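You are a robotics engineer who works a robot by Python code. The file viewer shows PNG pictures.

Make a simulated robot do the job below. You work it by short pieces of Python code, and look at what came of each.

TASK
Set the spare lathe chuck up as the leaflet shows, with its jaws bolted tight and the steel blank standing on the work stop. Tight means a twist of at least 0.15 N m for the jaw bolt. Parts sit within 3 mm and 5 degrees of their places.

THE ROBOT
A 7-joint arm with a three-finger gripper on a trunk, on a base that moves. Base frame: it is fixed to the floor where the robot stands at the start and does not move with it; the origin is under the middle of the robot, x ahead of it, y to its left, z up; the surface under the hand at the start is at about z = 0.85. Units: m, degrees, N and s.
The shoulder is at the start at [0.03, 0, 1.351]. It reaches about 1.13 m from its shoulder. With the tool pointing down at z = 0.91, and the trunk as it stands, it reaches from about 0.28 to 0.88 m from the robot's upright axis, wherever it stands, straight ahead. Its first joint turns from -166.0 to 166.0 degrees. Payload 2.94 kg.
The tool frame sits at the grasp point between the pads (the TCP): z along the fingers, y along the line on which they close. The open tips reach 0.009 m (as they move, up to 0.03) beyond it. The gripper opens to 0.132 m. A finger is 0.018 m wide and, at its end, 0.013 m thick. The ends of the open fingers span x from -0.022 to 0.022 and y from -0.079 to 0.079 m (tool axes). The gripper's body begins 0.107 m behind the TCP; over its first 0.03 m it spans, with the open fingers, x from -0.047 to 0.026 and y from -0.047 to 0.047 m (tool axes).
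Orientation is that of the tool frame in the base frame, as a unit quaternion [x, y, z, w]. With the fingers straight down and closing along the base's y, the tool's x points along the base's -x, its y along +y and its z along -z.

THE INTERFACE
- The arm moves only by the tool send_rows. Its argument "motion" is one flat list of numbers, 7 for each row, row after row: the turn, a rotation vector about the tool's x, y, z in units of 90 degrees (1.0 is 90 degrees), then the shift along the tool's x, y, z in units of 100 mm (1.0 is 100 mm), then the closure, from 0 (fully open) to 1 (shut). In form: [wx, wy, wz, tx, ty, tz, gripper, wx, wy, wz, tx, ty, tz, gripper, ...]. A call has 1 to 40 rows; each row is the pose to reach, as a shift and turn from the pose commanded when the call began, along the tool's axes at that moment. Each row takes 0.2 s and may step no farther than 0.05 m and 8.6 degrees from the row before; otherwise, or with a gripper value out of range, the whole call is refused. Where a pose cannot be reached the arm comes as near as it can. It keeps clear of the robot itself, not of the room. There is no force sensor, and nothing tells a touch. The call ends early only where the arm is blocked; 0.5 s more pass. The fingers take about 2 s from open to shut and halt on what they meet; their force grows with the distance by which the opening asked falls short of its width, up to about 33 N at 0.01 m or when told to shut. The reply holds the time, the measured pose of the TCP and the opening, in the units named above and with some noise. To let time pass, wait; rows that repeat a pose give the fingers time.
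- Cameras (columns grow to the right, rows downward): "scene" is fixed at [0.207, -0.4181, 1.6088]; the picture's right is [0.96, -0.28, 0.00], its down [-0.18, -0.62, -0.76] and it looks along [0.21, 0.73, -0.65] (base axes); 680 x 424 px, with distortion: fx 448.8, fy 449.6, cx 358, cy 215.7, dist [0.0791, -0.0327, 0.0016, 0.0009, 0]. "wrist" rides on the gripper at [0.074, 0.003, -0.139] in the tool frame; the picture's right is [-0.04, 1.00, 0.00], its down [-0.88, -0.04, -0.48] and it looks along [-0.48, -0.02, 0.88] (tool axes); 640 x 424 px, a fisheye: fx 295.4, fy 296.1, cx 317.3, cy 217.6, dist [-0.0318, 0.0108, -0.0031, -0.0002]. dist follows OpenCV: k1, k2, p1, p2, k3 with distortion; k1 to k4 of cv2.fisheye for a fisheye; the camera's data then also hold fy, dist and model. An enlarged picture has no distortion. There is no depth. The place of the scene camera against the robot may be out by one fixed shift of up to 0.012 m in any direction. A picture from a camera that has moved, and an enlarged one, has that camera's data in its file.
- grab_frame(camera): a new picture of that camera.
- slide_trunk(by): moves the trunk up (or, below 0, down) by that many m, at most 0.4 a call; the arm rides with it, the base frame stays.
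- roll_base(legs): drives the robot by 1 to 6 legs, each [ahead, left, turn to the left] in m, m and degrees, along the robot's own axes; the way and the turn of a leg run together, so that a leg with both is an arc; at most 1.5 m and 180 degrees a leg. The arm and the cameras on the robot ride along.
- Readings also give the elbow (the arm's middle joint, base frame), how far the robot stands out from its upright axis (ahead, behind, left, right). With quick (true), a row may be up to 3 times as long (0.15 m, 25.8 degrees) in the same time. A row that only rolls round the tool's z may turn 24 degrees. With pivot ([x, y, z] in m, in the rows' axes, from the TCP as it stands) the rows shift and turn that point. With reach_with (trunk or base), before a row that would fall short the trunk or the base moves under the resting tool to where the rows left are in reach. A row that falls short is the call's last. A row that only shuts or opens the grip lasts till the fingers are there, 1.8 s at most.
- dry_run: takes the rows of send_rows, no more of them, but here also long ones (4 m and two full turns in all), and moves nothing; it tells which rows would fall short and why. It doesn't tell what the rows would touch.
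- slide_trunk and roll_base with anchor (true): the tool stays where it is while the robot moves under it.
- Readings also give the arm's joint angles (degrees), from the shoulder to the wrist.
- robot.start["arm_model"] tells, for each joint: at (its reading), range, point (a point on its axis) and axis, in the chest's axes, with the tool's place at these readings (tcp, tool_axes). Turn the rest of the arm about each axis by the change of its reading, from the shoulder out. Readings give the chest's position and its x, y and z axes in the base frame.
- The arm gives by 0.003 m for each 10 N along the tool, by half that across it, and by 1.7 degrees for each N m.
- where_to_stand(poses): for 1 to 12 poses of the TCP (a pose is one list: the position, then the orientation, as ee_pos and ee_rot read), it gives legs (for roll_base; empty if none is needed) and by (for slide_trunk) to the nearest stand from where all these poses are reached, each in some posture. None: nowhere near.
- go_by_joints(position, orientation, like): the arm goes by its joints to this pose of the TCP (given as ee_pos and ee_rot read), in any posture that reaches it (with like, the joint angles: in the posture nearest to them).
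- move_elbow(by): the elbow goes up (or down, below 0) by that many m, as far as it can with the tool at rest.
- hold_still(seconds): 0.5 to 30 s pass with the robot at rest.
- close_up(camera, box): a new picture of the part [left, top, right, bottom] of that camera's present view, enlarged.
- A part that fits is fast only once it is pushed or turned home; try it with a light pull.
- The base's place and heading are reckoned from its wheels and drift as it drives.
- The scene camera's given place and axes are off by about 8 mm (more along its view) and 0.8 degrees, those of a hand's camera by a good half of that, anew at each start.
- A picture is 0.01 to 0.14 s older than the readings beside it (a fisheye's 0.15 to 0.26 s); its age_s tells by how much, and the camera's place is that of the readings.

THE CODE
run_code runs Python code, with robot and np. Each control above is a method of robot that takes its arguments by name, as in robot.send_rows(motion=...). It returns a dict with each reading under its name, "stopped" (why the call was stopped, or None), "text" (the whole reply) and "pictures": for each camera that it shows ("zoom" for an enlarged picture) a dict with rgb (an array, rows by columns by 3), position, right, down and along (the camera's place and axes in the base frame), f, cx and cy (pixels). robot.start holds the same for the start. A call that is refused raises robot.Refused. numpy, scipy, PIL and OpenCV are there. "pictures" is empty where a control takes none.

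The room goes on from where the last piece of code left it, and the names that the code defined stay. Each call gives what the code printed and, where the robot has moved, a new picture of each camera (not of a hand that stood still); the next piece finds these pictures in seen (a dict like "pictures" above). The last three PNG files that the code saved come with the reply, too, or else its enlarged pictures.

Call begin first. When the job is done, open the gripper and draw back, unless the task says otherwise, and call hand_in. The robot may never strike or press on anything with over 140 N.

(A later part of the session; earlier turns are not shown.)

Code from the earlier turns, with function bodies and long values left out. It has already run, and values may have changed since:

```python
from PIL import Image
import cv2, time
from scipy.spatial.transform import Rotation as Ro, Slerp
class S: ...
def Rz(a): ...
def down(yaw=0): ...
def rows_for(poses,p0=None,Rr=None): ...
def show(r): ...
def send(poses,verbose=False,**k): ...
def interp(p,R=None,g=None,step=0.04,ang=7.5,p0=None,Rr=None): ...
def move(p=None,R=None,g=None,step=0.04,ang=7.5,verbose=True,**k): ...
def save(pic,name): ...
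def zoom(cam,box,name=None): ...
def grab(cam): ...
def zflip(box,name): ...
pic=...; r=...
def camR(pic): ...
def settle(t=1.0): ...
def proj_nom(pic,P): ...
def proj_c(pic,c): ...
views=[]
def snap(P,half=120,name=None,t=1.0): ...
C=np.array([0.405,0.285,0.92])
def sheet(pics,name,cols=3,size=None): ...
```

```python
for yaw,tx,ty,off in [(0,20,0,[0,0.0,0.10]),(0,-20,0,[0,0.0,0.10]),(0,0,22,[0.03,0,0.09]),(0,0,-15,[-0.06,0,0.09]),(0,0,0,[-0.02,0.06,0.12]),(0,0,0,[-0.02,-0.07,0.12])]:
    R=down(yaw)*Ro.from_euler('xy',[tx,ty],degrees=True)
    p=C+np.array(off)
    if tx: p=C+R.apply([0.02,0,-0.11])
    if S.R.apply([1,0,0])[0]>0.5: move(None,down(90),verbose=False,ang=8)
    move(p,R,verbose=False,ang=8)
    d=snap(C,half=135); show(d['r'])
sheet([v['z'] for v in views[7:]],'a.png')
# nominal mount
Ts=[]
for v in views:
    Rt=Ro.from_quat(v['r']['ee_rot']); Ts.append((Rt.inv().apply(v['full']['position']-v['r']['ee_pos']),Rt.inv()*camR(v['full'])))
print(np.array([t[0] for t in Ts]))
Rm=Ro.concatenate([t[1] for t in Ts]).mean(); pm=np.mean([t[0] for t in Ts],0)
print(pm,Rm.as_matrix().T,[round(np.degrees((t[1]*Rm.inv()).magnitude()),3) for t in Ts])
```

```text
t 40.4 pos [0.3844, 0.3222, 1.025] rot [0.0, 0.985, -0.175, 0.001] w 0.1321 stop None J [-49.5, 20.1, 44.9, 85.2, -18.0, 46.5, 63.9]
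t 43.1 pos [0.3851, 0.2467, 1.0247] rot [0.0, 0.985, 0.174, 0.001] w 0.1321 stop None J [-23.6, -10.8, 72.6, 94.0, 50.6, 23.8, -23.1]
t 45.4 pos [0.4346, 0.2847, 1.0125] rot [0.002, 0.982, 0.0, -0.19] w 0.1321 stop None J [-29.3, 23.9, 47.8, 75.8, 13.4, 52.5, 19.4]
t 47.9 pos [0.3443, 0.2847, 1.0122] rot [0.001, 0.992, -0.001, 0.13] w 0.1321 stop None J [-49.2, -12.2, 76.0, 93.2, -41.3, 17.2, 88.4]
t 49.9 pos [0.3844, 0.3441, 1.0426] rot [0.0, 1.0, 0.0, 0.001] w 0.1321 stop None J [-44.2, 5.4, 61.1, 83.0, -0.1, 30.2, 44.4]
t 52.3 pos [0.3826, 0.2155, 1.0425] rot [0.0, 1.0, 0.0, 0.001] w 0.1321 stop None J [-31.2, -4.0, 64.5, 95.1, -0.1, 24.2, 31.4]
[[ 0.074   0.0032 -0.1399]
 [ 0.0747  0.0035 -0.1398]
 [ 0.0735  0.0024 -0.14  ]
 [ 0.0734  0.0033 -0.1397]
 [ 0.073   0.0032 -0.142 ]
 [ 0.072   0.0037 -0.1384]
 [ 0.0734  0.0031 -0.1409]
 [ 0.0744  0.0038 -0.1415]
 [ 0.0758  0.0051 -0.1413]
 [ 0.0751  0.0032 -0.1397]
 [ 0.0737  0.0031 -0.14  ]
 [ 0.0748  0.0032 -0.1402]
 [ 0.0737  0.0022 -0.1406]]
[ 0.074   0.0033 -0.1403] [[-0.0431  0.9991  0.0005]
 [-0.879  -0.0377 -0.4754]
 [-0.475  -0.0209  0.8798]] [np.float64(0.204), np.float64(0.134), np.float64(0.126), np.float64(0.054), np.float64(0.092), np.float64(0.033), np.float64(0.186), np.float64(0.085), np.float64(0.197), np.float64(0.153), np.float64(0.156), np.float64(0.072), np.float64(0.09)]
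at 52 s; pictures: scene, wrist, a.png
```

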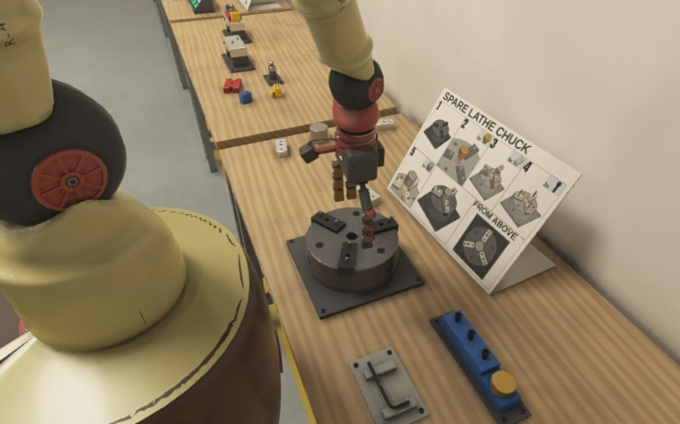

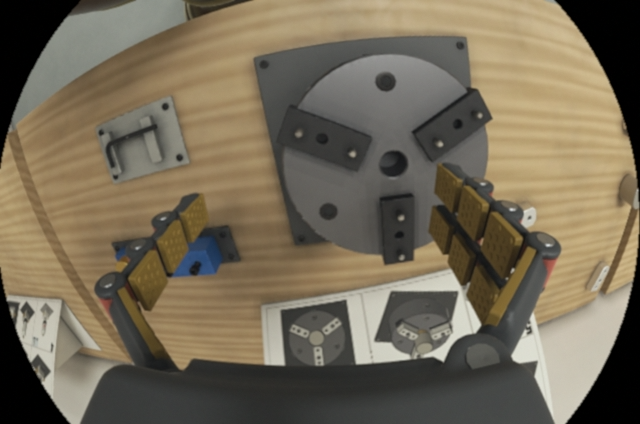

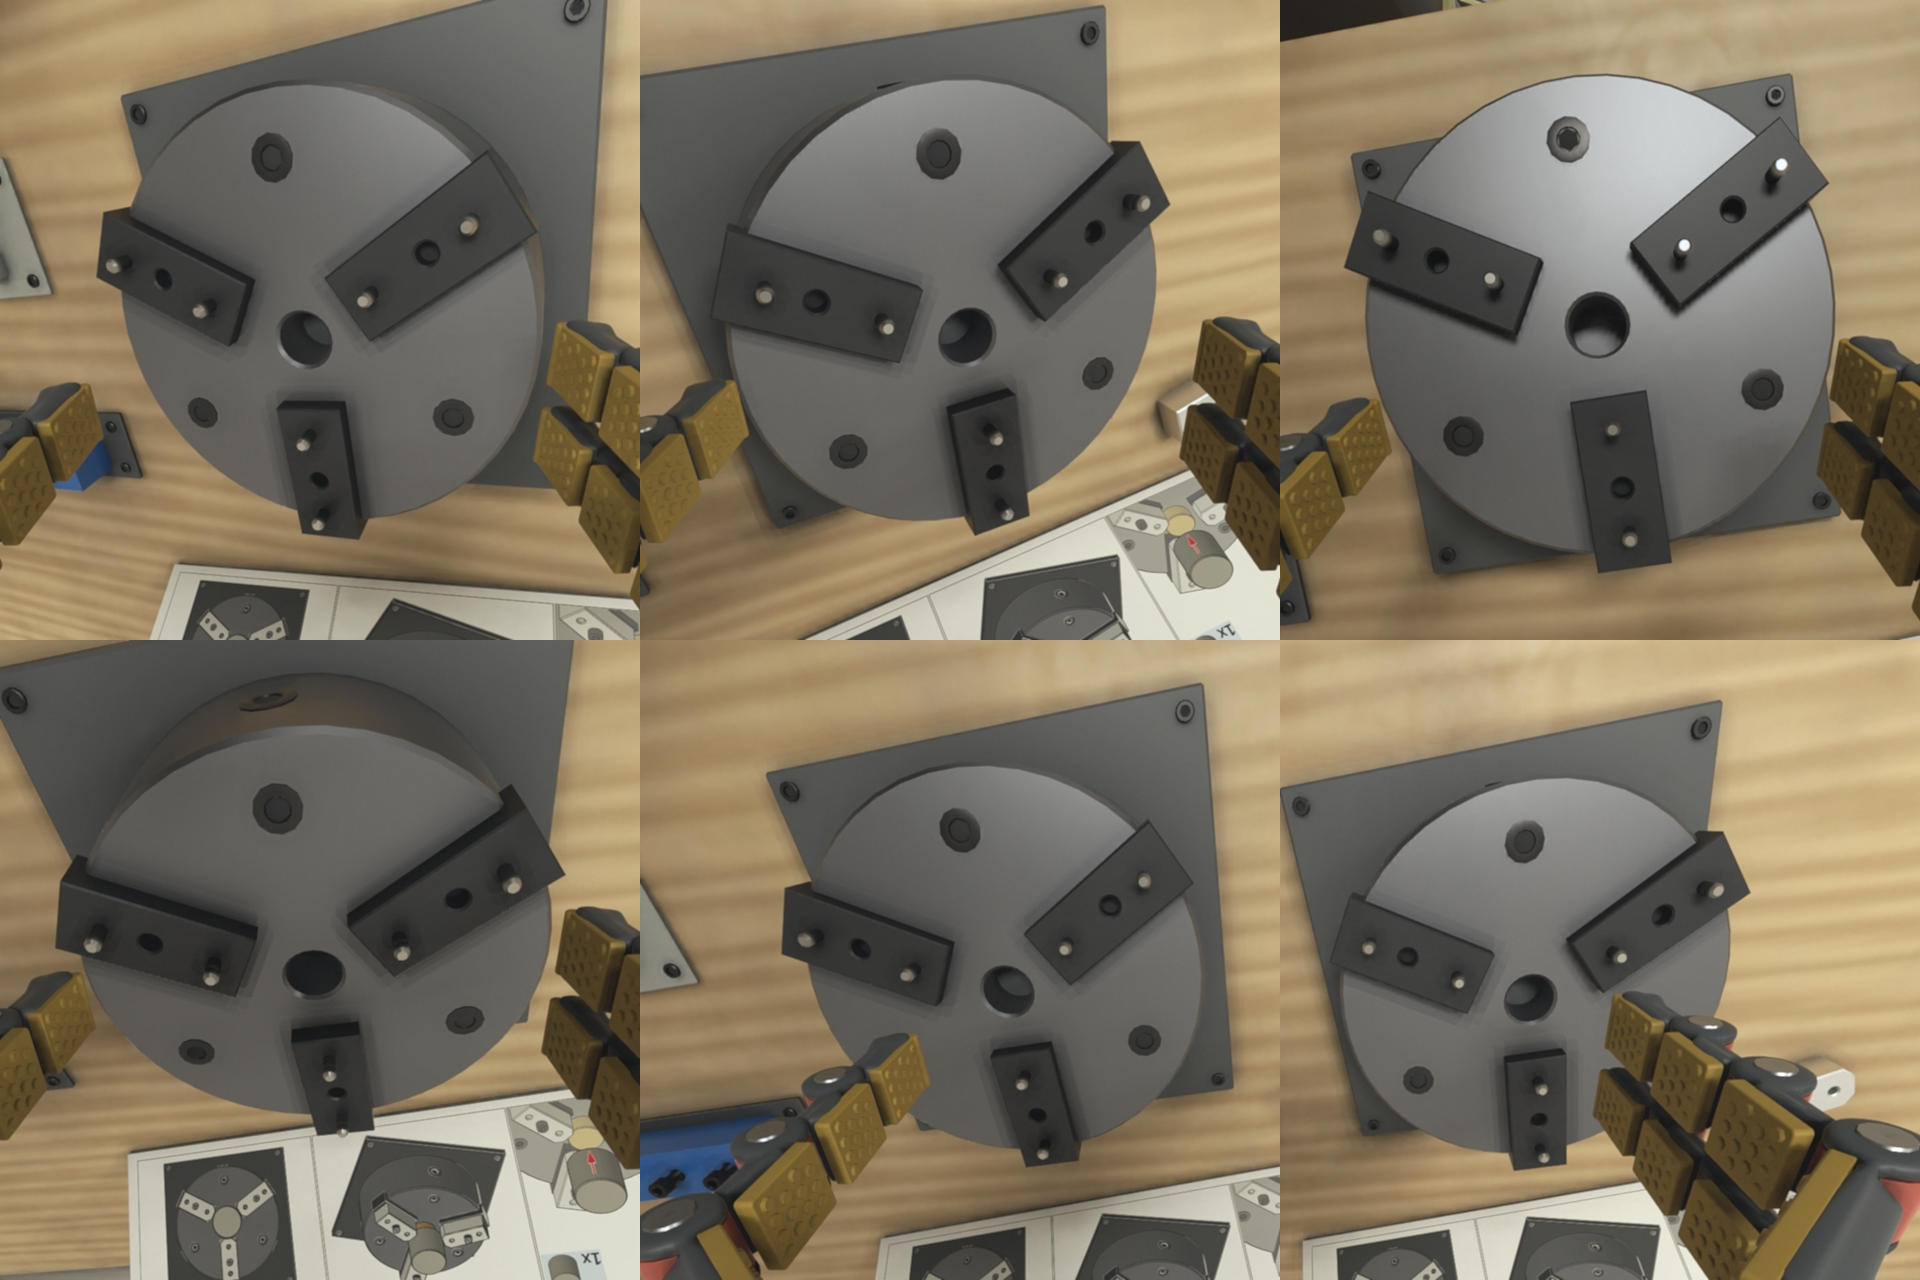

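```python
from scipy.optimize import least_squares
names=['Ai','Ah','Ao','Bi','Bh','Bo','Ci','Ch','Co','bore','mAB','mBC','mCA']
raw={1:[(397,405),(447,412),(492,438),(280,265),(267,186),(252,129),(224,429),(186,449),(153,484),(302,352),(447,240),(131,292),(328,491)],
2:[(1036,325),(1087,277),(1138,251),(850,357),(794,325),(737,318),(968,474),(975,507),(982,552),(953,370),(919,191),(834,461),(1104,424)],
3:[(1606,450),(1614,484),(1621,533),(1682,285),(1738,230),(1794,200),(1480,316),(1419,283),(1357,272),(1591,335),(1752,394),(1554,135),(1462,434)],
4:[(255,1059),(217,1081),(183,1116),(432,1033),(483,1042),(528,1068),(316,890),(305,811),(292,749),(335,981),(358,1124),(485,865),(163,921)],
5:[(885,978),(828,947),(772,938),(1001,1104),(1007,1136),(1013,1182),(1076,950),(1128,899),(1183,871),(986,994),(863,1088),(1138,1050),(957,810)],
6:[(1597,932),(1585,855),(1575,799),(1538,1091),(1500,1108),(1466,1143),(1710,1066),(1757,1072),(1802,1097),(1614,1013),(1448,956),(1637,1147),(1760,905)],
7:[(302,444),(319,480),(317,524),(364,300),(427,252),(468,226),(199,311),(163,279),(113,265),(304,339),(452,417),(271,157),(202,412)],
8:[(996,439),(995,472),(1008,514),(1062,281),(1094,231),(1144,203),(887,328),(816,301),(764,296),(967,336),(1097,373),(938,153),(848,452)],
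9:[(1612,430),(1622,487),(1630,540),(1684,245),(1733,209),(1781,164),(1490,279),(1437,260),(1381,237),(1597,324),(1762,389),(1568,139),(1463,436)],
10:[(329,1076),(337,1093),(342,1132),(402,954),(458,898),(513,886),(211,978),(150,943),(92,945),(314,974),(464,1020),(277,808),(196,1052)],
11:[(1021,1084),(1037,1114),(1042,1154),(1065,948),(1110,905),(1144,881),(907,974),(860,948),(805,939),(1008,990),(1144,1040),(960,830),None],
12:[(1541,1090),(1538,1119),(1544,1158),(1620,957),(1663,915),(1717,890),(1458,983),(1407,956),(1368,948),(1530,998),None,(1524,841),(1418,1080)]}
obs=[(k,j,np.array(p)%640) for k,l in raw.items() for j,p in enumerate(l) if p is not None]
def toolpose(v,src):
    if src=='ee': return np.array(v['r']['ee_pos']),Ro.from_quat(v['r']['ee_rot'])
    if src=='cam':
        Rt=camR(v['full'])*Rm.inv(); return v['full']['position']-Rt.apply(pm),Rt
    if src=='cmd': return v['cmd']
def bundle(src):
    TP={k:toolpose(views[k],src) for k in raw}
    def res(x):
        dp=x[:3]; dR=Ro.from_rotvec(x[3:6]); X=x[6:].reshape(-1,3); out=[]
        for k in raw:
            p,R=TP[k]; Rc=R*Rm*dR; pc=p+R.apply(pm+dp)
            js=[j for kk,j,_ in obs if kk==k]; uv=np.array([u for kk,j,u in obs if kk==k])
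            out.append((proj_c(views[k]['z'],Rc.inv().apply(X[js]-pc))-uv).ravel())
        return np.concatenate(out)
    x0=np.r_[np.zeros(6),np.tile(C,13)]
    s=least_squares(res,x0,x_scale=0.001)
    print(src,'rms',np.sqrt(np.mean(s.fun**2)),'dp',s.x[:3],'dR',np.degrees(s.x[3:6]))
    f=s.fun.reshape(-1,2); ks=np.array([o[0] for o in obs])
    print(np.array([f[ks==k].mean(0) for k in raw]).T.round(1))
    return s
for src in ['ee','cam','cmd']:
    s=bundle(src); print(s.x[6:].reshape(-1,3)[[0,1,2,9]])
```

```text
ee rms 1.1972125432716971 dp [-0.0035  0.0015  0.003 ] dR [-0.3783 -0.7609 -0.2296]
[[ 0.6 -0.8  0.7 -0.2  0.5  1.4  0.7  0.6 -2.5  0.2 -0.6 -0.6]
 [-0.2  0.6 -0.8  1.2  1.8 -2.3 -0.  -1.4 -0.  -0.4  0.5  1.4]]
[[0.4395 0.2859 0.954 ]
 [0.4648 0.289  0.9436]
 [0.4839 0.2912 0.9542]
 [0.3967 0.281  0.9329]]
cam rms 1.3984636566555035 dp [-0.0018 -0.0003 -0.001 ] dR [-0.5289 -0.2246 -0.6221]
[[-0.5 -0.7  1.6  1.1 -0.5 -0.3 -1.5  0.3 -2.   0.4  1.3  1.3]
 [-0.2  1.  -1.9 -2.6  1.  -1.6 -0.9  1.2  2.   0.6  0.6  1.2]]
[[0.4393 0.2867 0.9565]
 [0.4647 0.2901 0.946 ]
 [0.484  0.2924 0.9568]
 [0.3962 0.2814 0.9351]]
cmd rms 0.7146775071615311 dp [-0.0027 -0.0002 -0.0014] dR [-0.198  -0.2655 -0.7099]
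[[-0.2  0.1 -0.7  0.5 -0.6  0.   0.5  0.9 -0.6  0.1 -0.   0.2]
 [ 0.3  0.7 -0.3  0.3  0.1 -0.8  0.   0.2  0.  -0.7  0.1  0. ]]
[[0.4403 0.2872 0.9532]
 [0.4659 0.2908 0.9424]
 [0.4854 0.2932 0.9531]
 [0.397  0.2818 0.9317]]
at 52 s; pictures: none, as the robot has not moved
```

```python
sb=bundle('cmd'); pmc=pm+sb.x[:3]; Rmc=Rm*Ro.from_rotvec(sb.x[3:6]); F=dict(zip(names,sb.x[6:].reshape(-1,3)))
for k,v in F.items(): print(k,v, np.hypot(*(v-F['bore'])[:2]).round(4), np.degrees(np.arctan2(*(v-F['bore'])[1::-1])).round(2))
def campose(v):
    p,R=v['cmd']; return p+R.apply(pmc),R*Rmc
def proj(v,P,key='z'):
    pc,Rc=campose(v); return proj_c(v[key],Rc.inv().apply(np.atleast_2d(P)-pc))
def ray(v,uv,key='z'):
    pic=v[key]; pc,Rc=campose(v)
    if pic.get('model')=='fisheye':
        x=(uv[0]-pic['cx'])/pic['f']; y=(uv[1]-pic['cy'])/pic['fy']; td=np.hypot(x,y); th=td; k=pic['dist']
        for _ in range(10): th=td/(1+k[0]*th**2+k[1]*th**4+k[2]*th**6+k[3]*th**8)
        d=np.array([x/td*np.sin(th),y/td*np.sin(th),np.cos(th)])
    else: d=np.array([(uv[0]-pic['cx'])/pic['f'],(uv[1]-pic['cy'])/pic['f'],1])
    d=Rc.apply(d); return pc,d/np.linalg.norm(d)
def onz(v,uv,z,key='z'):
    o,d=ray(v,uv,key); return o+d*(z-o[2])/d[2]
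def tri(*a):
    A=np.zeros((3,3)); b=np.zeros(3); rs=[ray(*x) for x in a]
    for o,d in rs: M=np.eye(3)-np.outer(d,d); A+=M; b+=M@o
    X=np.linalg.solve(A,b)
    return X,[round(1000*np.linalg.norm(np.cross(X-o,d)),2) for o,d in rs]
def snap(P,half=120,name=None,t=1.0):
    r=settle(t) if t else S.last
    full=grab('wrist'); d=dict(r=r,full=full,cmd=(S.p.copy(),S.R))
    u,v=proj(d,P,'full')[0]
    u=np.clip(u,half,640-half); v=np.clip(v,half,424-half)
    d['z']=zoom('wrist',[u-half,v-half,u+half,v+half],name)
    views.append(d); return d
def rect(v,c,z,half=0.03,n=600,key='z',yaw=0):
    # top view: up=+x', left=+y'
    g=(np.arange(n)-n/2+0.5)/n*2*half
    A,B=np.meshgrid(g,g); L=np.c_[-B.ravel(),-A.ravel(),np.zeros(n*n)]
    P=Rz(yaw).apply(L)+[c[0],c[1],z]
    uv=proj(v,P,key).astype(np.float32).reshape(n,n,2)
    return cv2.remap(v[key]['rgb'],uv[...,0],uv[...,1],cv2.INTER_CUBIC)
move([0.47,-0.04,1.03],down(0))
vb1=snap([0.49,-0.04,0.89],half=120,name='a.png')
move([0.345,-0.03,1.0],down(0))
vk1=snap([0.345,-0.03,0.87],half=110,name='b.png')
```

```text
cmd rms 0.7146775071615311 dp [-0.0027 -0.0002 -0.0014] dR [-0.198  -0.2655 -0.7099]
[[-0.2  0.1 -0.7  0.5 -0.6  0.   0.5  0.9 -0.6  0.1 -0.   0.2]
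 [ 0.3  0.7 -0.3  0.3  0.1 -0.8  0.   0.2  0.  -0.7  0.1  0. ]]
Ai [0.4403 0.2872 0.9532] 0.0436 7.21
Ah [0.4659 0.2908 0.9424] 0.0695 7.46
Ao [0.4854 0.2932 0.9531] 0.0891 7.38
Bi [0.3708 0.3161 0.954 ] 0.0432 127.37
Bh [0.3546 0.3371 0.9423] 0.0697 127.47
Bo [0.3432 0.3522 0.9542] 0.0886 127.39
Ci [0.3807 0.2416 0.953 ] 0.0434 -112.12
Ch [0.3704 0.2174 0.9421] 0.0696 -112.49
Co [0.3633 0.1993 0.9525] 0.0891 -112.29
bore [0.397  0.2818 0.9317] 0.0 0.0
mAB [0.4262 0.3515 0.9333] 0.0756 67.34
mBC [0.322  0.2717 0.9327] 0.0757 -172.39
mCA [0.4433 0.2215 0.9329] 0.076 -52.5
t 54.7 pos [0.4689, -0.0419, 1.0315] rot [0.0, 1.0, 0.0, 0.001] w 0.1321 stop None J [5.5, 0.6, 62.5, 91.3, 0.1, 25.3, -5.5]
t 57.0 pos [0.3431, -0.0303, 1.0013] rot [0.001, 1.0, 0.0, 0.003] w 0.1321 stop None J [5.7, -9.0, 69.4, 106.8, 0.2, 12.3, -5.8]
at 58 s; pictures: scene, wrist, a.png, b.png
```

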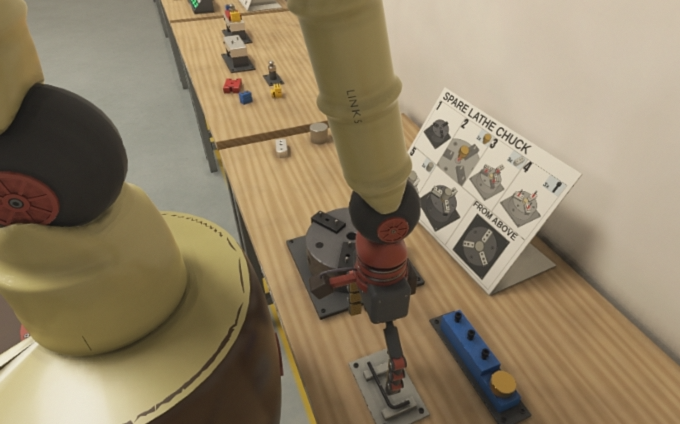

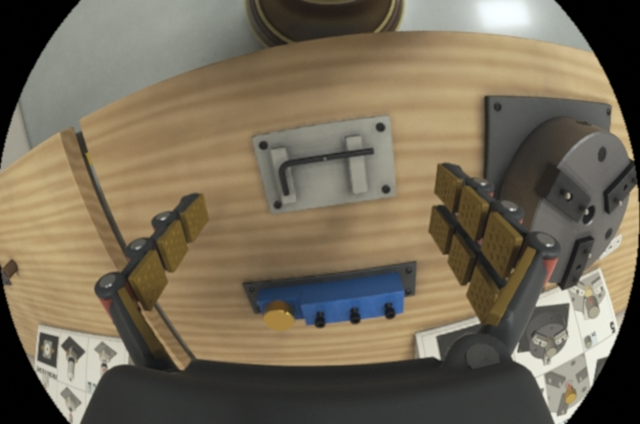

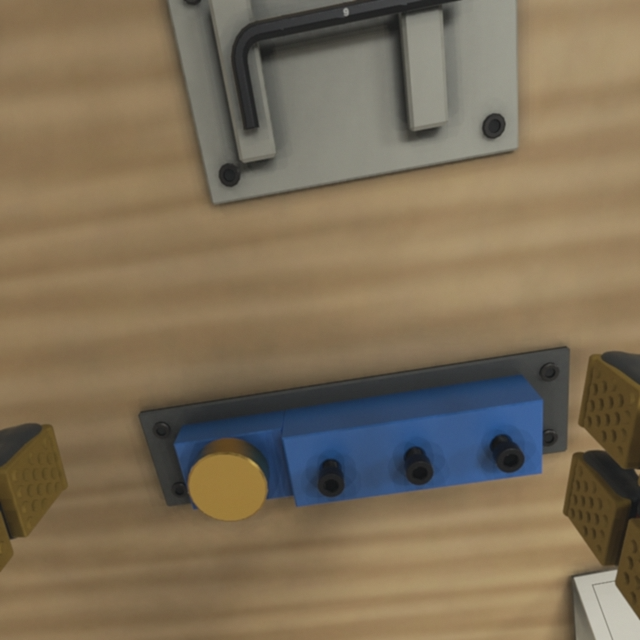

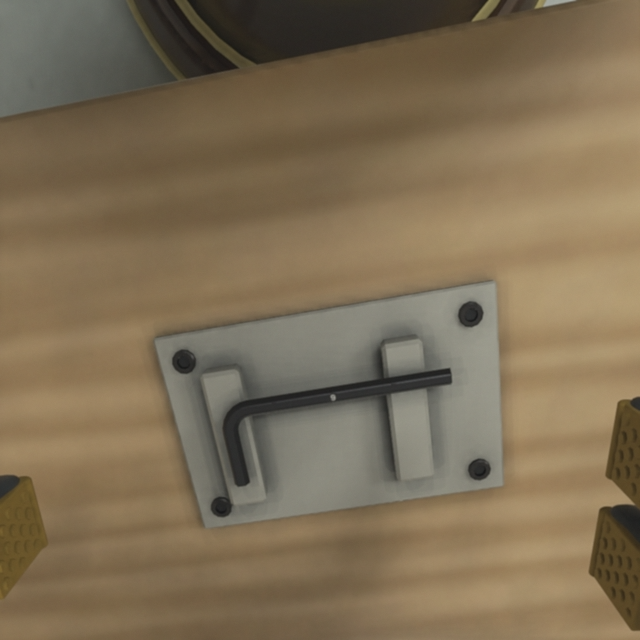

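```python
move([0.42,0.0,1.12],down(-106))
def grip(g,n=2,verbose=False):
    r=send([(S.p,S.R,g)]*n)
    if verbose: show(r)
    return r
sc=grab('scene'); u,v=proj_nom(sc,S.p+[0,0,0.04])[0]; print(u,v)
ims=[];wi=[];G=[]
for g in [0,0.3,0.5,0.7,0.85,1.0]:
    r=grip(g,3); r=settle(0.7); print(g,r['grip_width'])
    z=zoom('scene',[u-85,v-70,u+85,v+70]); w=grab('wrist'); wz=zoom('wrist',[220,110,420,310])
    G.append((g,r['grip_width'],z,w,wz,S.p.copy(),S.R))
sheet([x[2] for x in G],'a.png',cols=3); sheet([x[3] for x in G],'b.png',cols=3)
```

```text
t 61.3 pos [0.4186, -0.0003, 1.1222] rot [0.801, 0.599, -0.001, 0.002] w 0.1321 stop None J [0.0, -13.1, 55.7, 105.6, -0.4, 31.6, 106.9]
418.93789166356987 245.28152713383997
0 0.1321
0.3 0.0921
0.5 0.0661
0.7 0.0399
0.85 0.0198
1.0 0.0001
at 74 s; pictures: scene, wrist, b.png
```

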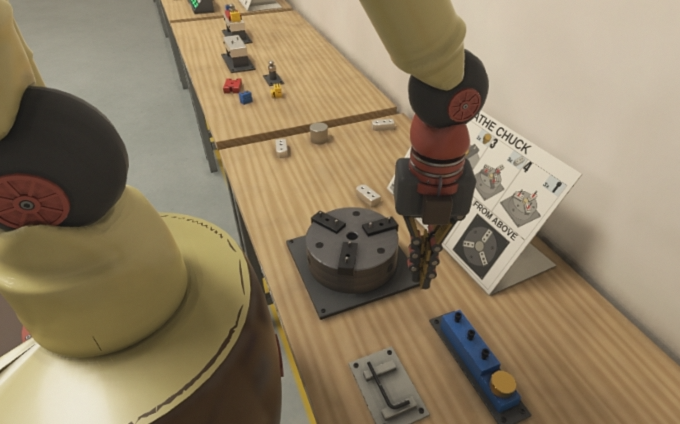

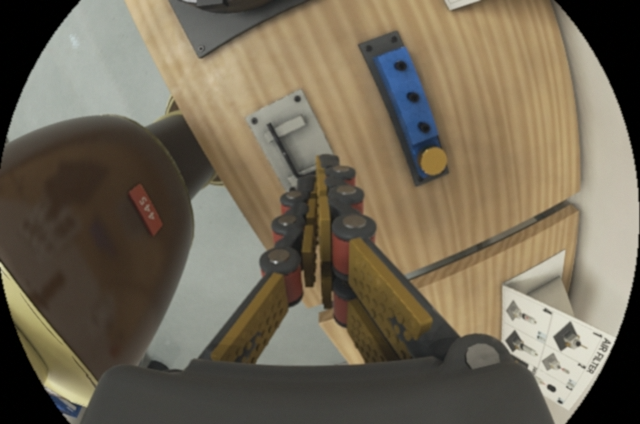

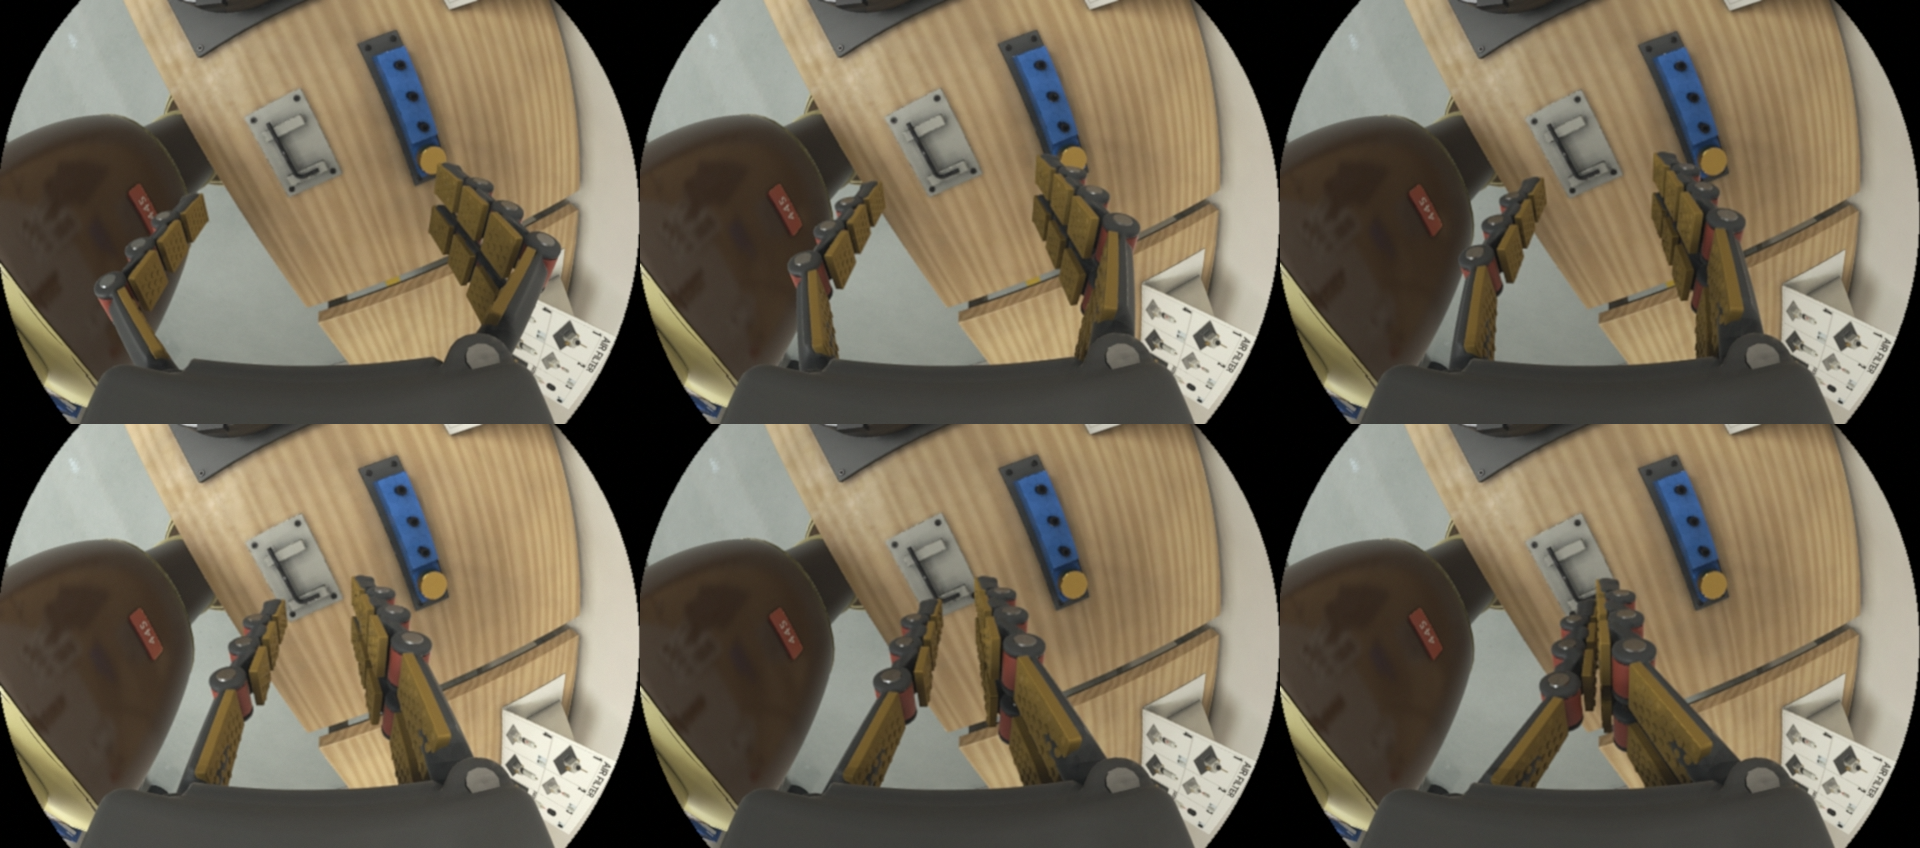

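```python
print([x[2]['rgb'].shape for x in G])
sheet([x[2] for x in G],'s1.png',cols=3); sheet([x[4] for x in G],'s2.png',cols=3)
```

```text
[(423, 680, 3), (423, 680, 3), (423, 680, 3), (423, 680, 3), (423, 680, 3), (423, 680, 3)]
at 74 s; pictures: s2.png
```

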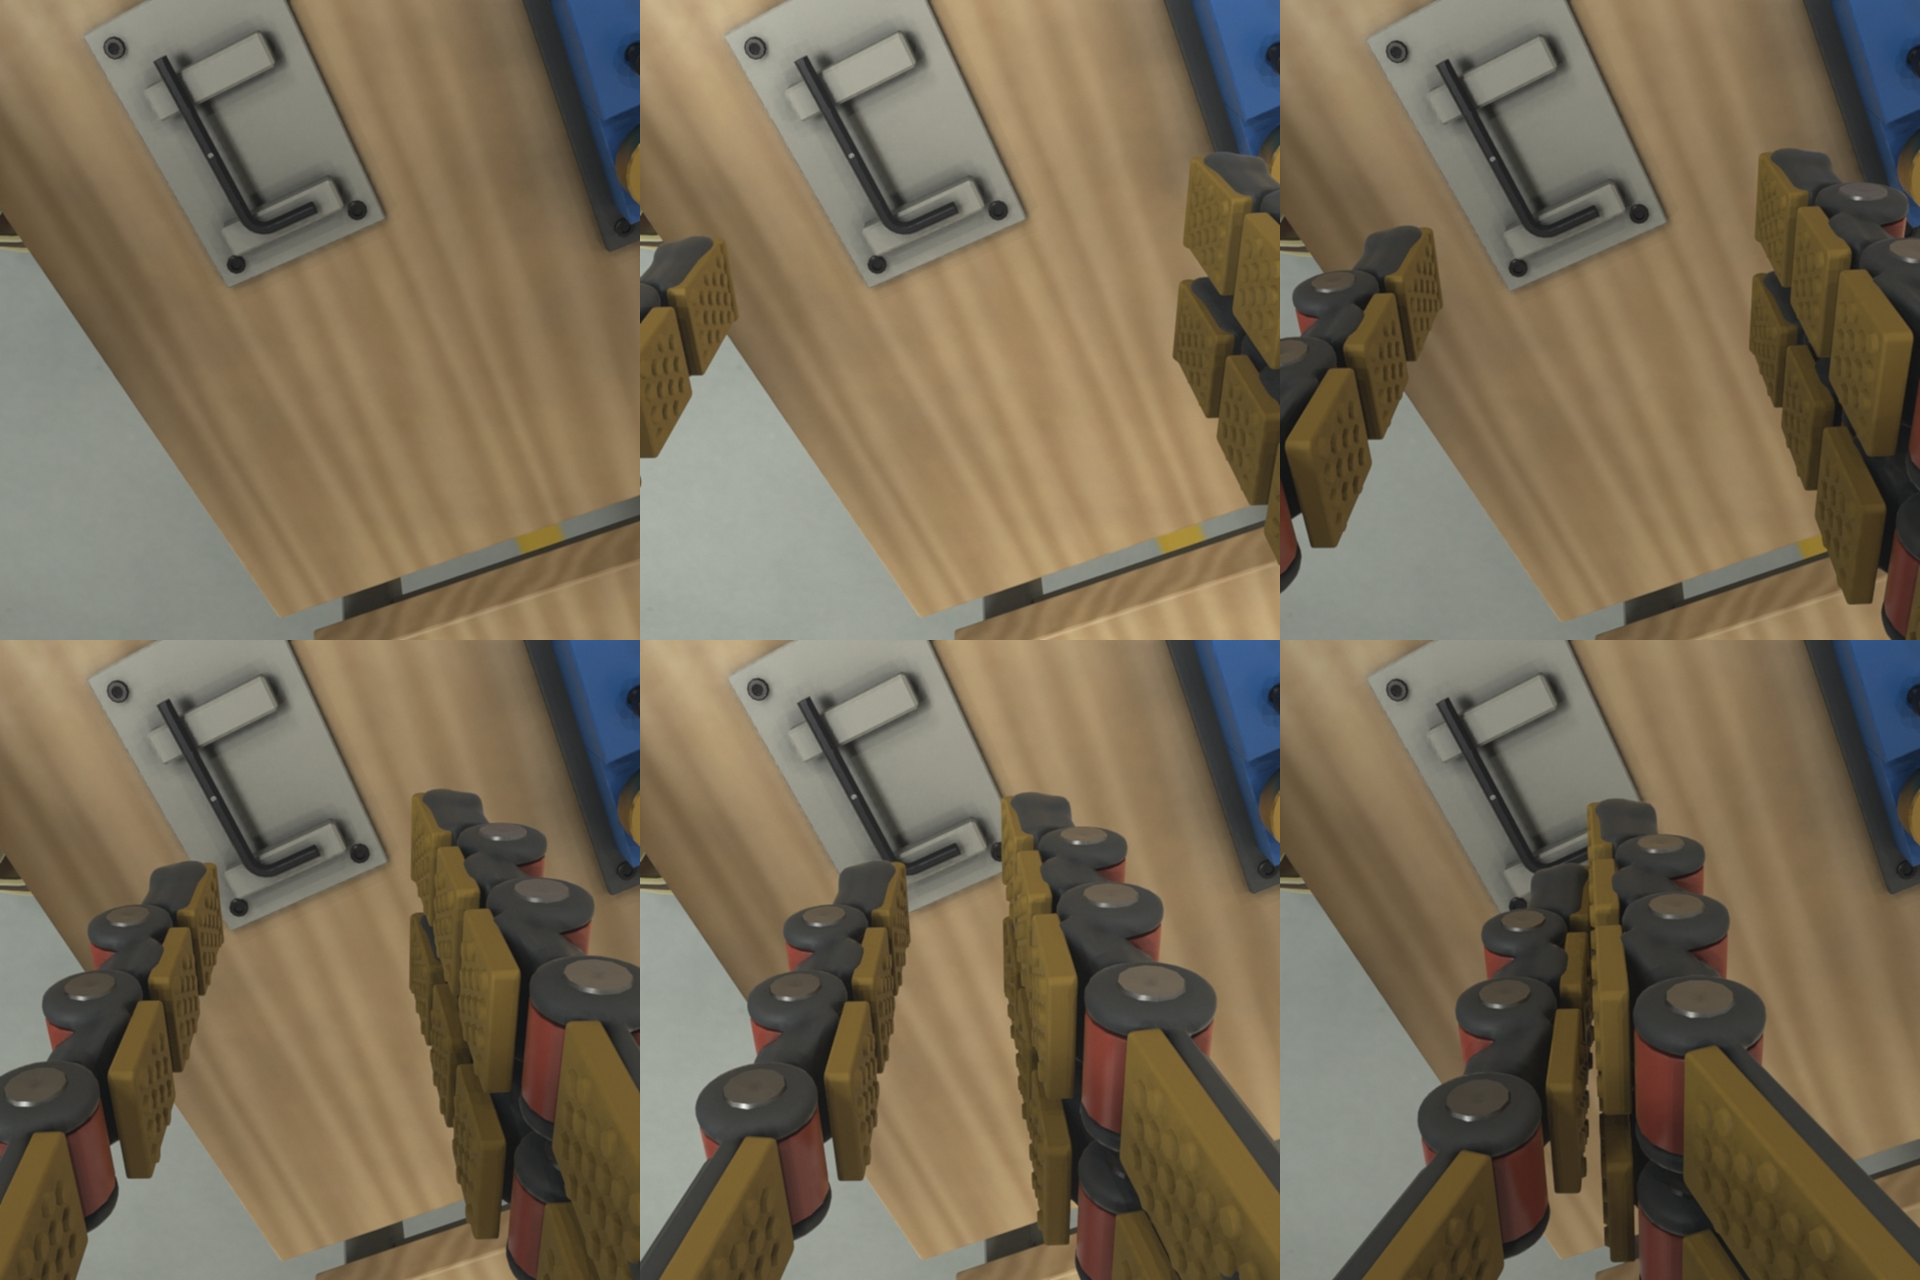

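```python
def tray(pic,uv):
    v=dict(cmd=(np.zeros(3),Ro.identity()),z=pic); return ray(v,uv)
def tplane(pic,uv,ax,val):
    o,d=tray(pic,uv); return o+d*(val-o[ax])/d[ax]
print('open',tplane(G[0][3],(441,163),0,0.022),tplane(G[0][3],(203,194),0,0.009),tplane(G[0][3],(441,163),1,0.066),tplane(G[0][3],(203,194),1,-0.066))
for i,a,b in [(1,(550,160),(85,238)),(2,(480,152),(152,229)),(3,(412,154),(216,224)),(4,(363,157),(265,224)),(5,(308,163),None)]:
    print(G[i][1],tplane(G[i][4],a,0,0.022), tplane(G[i][4],b,0,0.009) if b else None)
sheet([cv2.resize(x[2]['rgb'],(640,398)) for x in G],'s1.png',cols=3)
```

```text
open [0.022  0.0701 0.0098] [ 0.009  -0.0662  0.0044] [0.025  0.066  0.0005] [ 0.0092 -0.066   0.0039]
0.0921 [0.022  0.046  0.0216] [ 0.009  -0.0464  0.021 ]
0.0661 [0.022  0.0337 0.0285] [ 0.009  -0.0335  0.025 ]
0.0399 [0.022  0.0201 0.0286] [ 0.009  -0.0204  0.0269]
0.0198 [0.022  0.0102 0.0275] [ 0.009  -0.0102  0.026 ]
0.0001 [ 0.022  -0.0008  0.0246] None
at 74 s; pictures: s1.png
```

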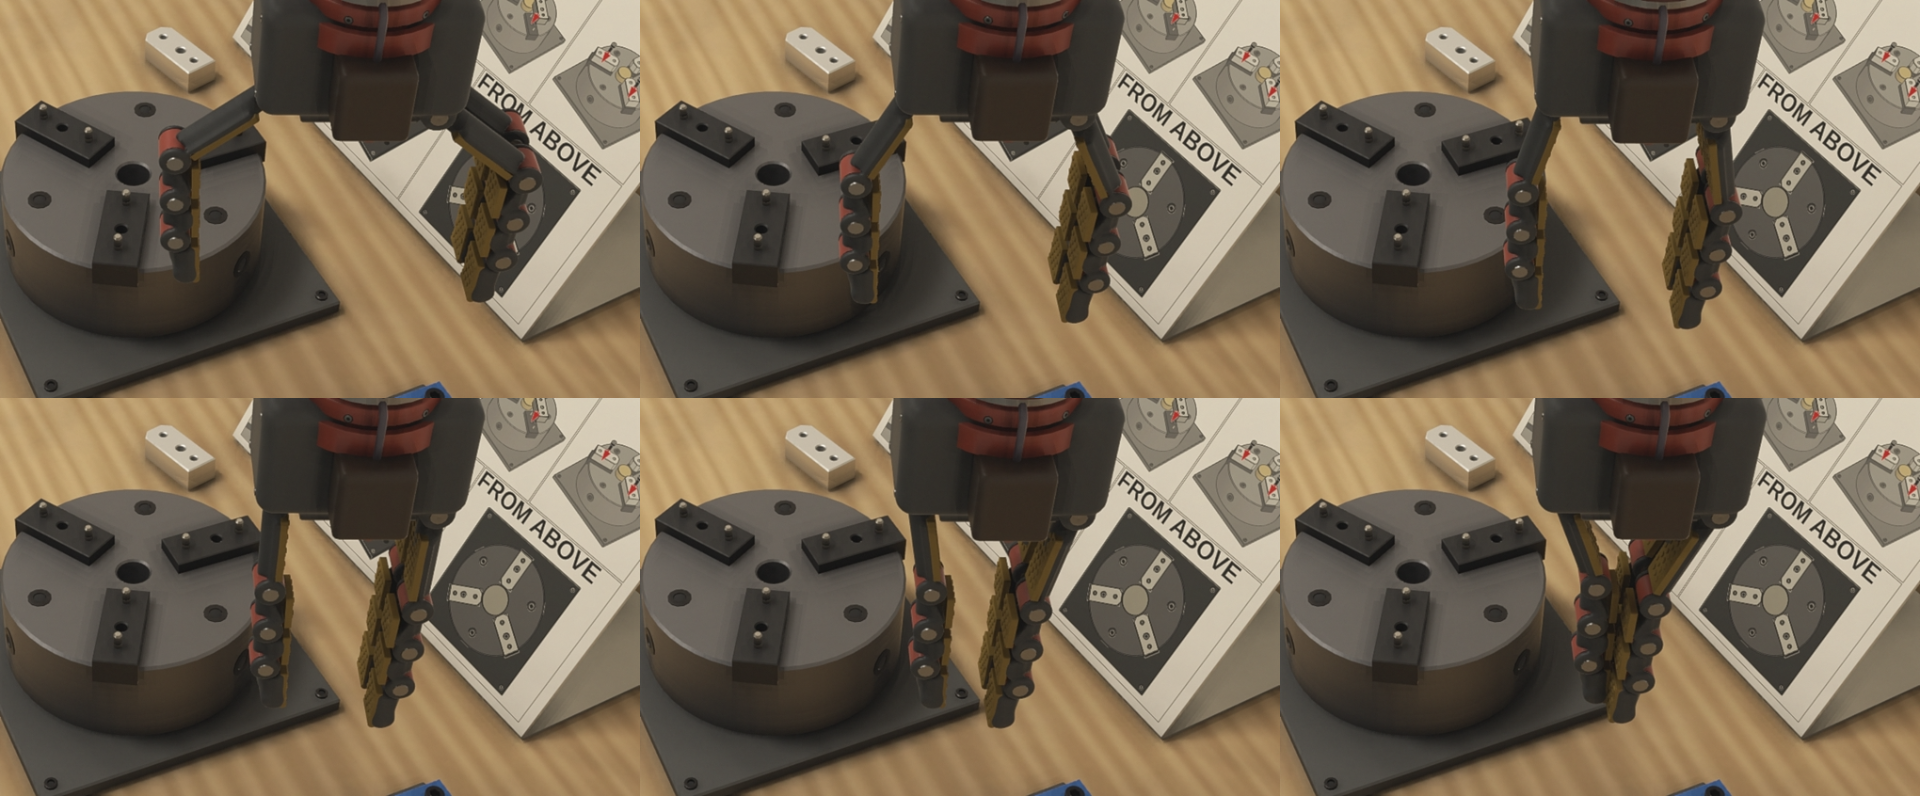

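```python
grip(0.0,1)
H=np.array([0.49,-0.05,0.90])
vs=[]
for yaw,p,z in [(-83,[0.49,-0.06,0.97],0),(7,[0.47,-0.05,0.97],0),(97,[0.49,-0.05,0.97],0)]:
    move(p,down(yaw),verbose=False,ang=8); vs.append(snap(H,half=130))
sheet([v['z'] for v in vs],'a.png')
```

```text
at 88 s; pictures: scene, wrist, a.png
```

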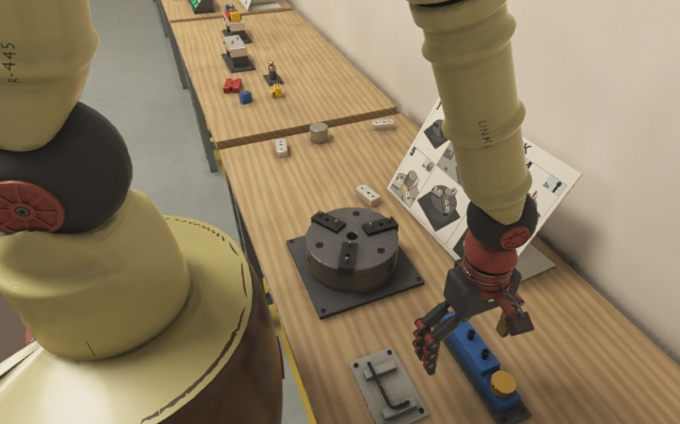

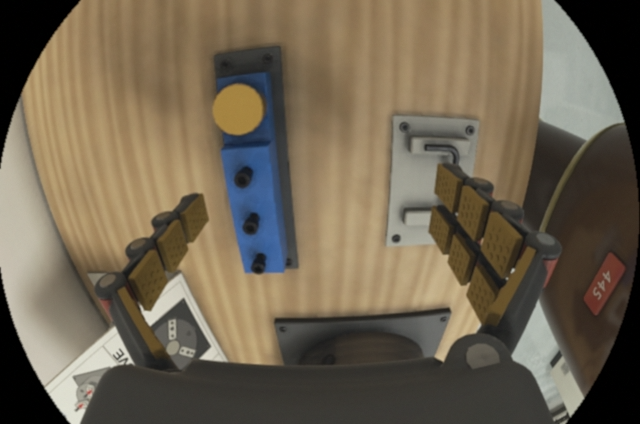

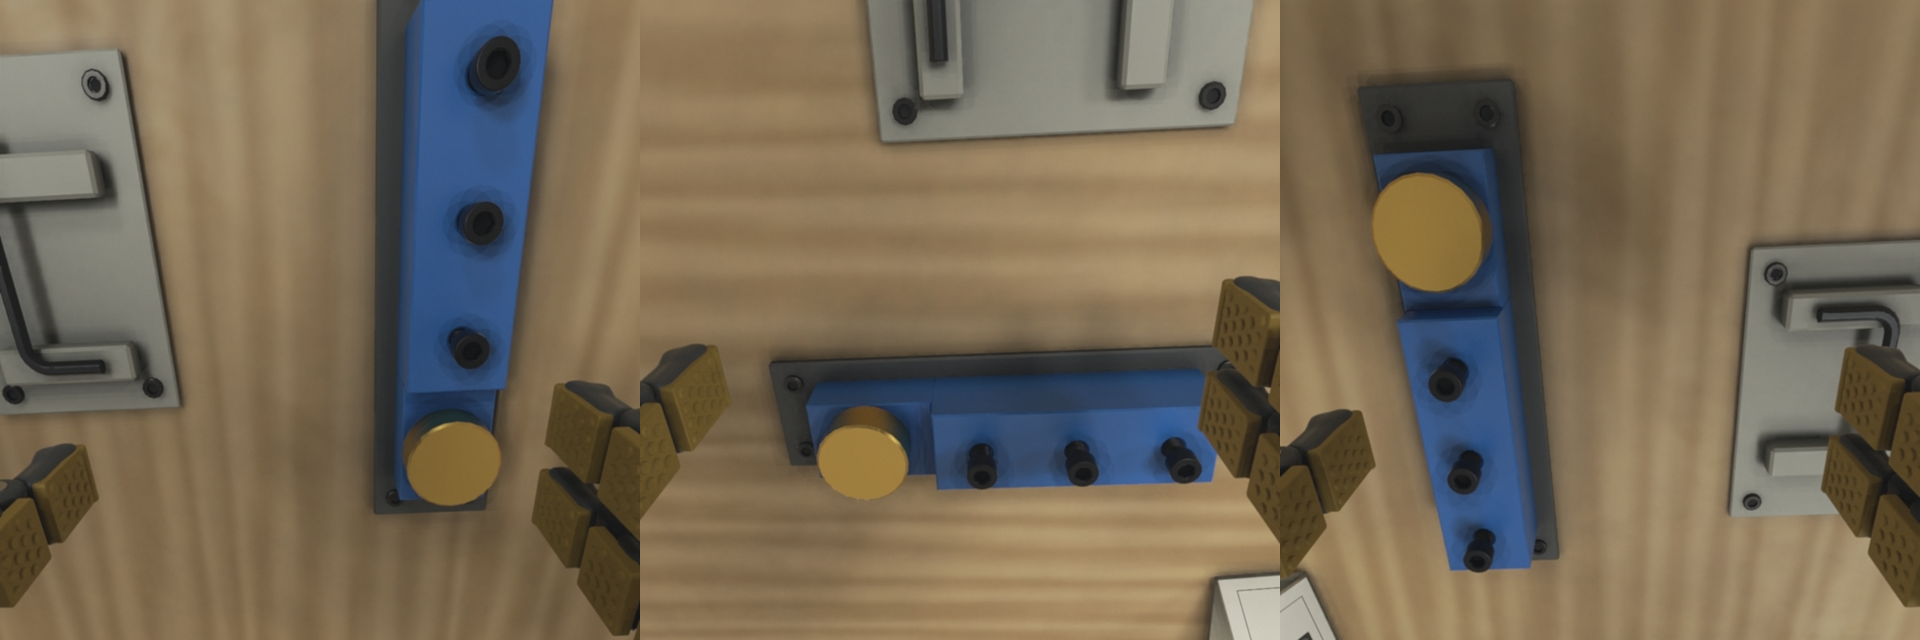

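```python
def T3(a,b,c,vs=vs):
    l=[(v,np.array(p)%640) for v,p in zip(vs,(a,b,c)) if p is not None]; return tri(*l)
print('stop',T3((453,463),(862,461),(1427,232)))
print('b1',T3((471,351),(982,476),(1445,386)))
print('b2',T3((483,223),(1083,472),(1463,480)))
print('b3',T3((499,63),(1186,469),(1478,559)))
print('hi block corner -x',T3((409,393),(933,415),(1498,317)))
print('hi block corner +x',T3((506,389),(937,490),(1399,321)))
print('lo block corner -x',T3((397,500),(808,405),(1492,149)))
print('plate corner -x',T3((374,514),(770,363),(1514,80)))
print('key plate screw +x -y',T3((153,387),(904,111),(1776,274)))
print('key plate screw +x +y',T3((94,84),(1212,96),(1752,502)))
print('key short tip',T3((103,367),(939,61),(1818,315)))
X=T3((453,463),(862,461),(1427,232))[0]
sheet([rect(v,X,X[2],half=0.025) for v in vs],'a.png')
```

```text
stop (array([ 0.5551, -0.0889,  0.8909]), [np.float64(1.8), np.float64(0.65), np.float64(1.28)])
b1 (array([ 0.5471, -0.0359,  0.9064]), [np.float64(1.55), np.float64(0.58), np.float64(1.11)])
b2 (array([0.5416, 0.0063, 0.9054]), [np.float64(1.4), np.float64(0.63), np.float64(0.93)])
b3 (array([0.5362, 0.0491, 0.9046]), [np.float64(1.21), np.float64(0.91), np.float64(0.84)])
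hi block corner -x (array([ 0.5301, -0.0593,  0.8883]), [np.float64(1.07), np.float64(0.82), np.float64(0.91)])
hi block corner +x (array([ 0.5696, -0.0543,  0.8888]), [np.float64(0.89), np.float64(0.75), np.float64(0.54)])
lo block corner -x (array([ 0.5352, -0.1163,  0.8783]), [np.float64(0.8), np.float64(1.68), np.float64(1.42)])
plate corner -x (array([ 0.5304, -0.1406,  0.8511]), [np.float64(1.21), np.float64(1.03), np.float64(1.06)])
key plate screw +x -y (array([ 0.4139, -0.0794,  0.8522]), [np.float64(1.64), np.float64(0.69), np.float64(1.02)])
key plate screw +x +y (array([0.398 , 0.0388, 0.8527]), [np.float64(2.13), np.float64(0.85), np.float64(1.56)])
key short tip (array([ 0.396 , -0.0666,  0.8667]), [np.float64(1.69), np.float64(0.54), np.float64(1.37)])
at 88 s; pictures: a.png
```

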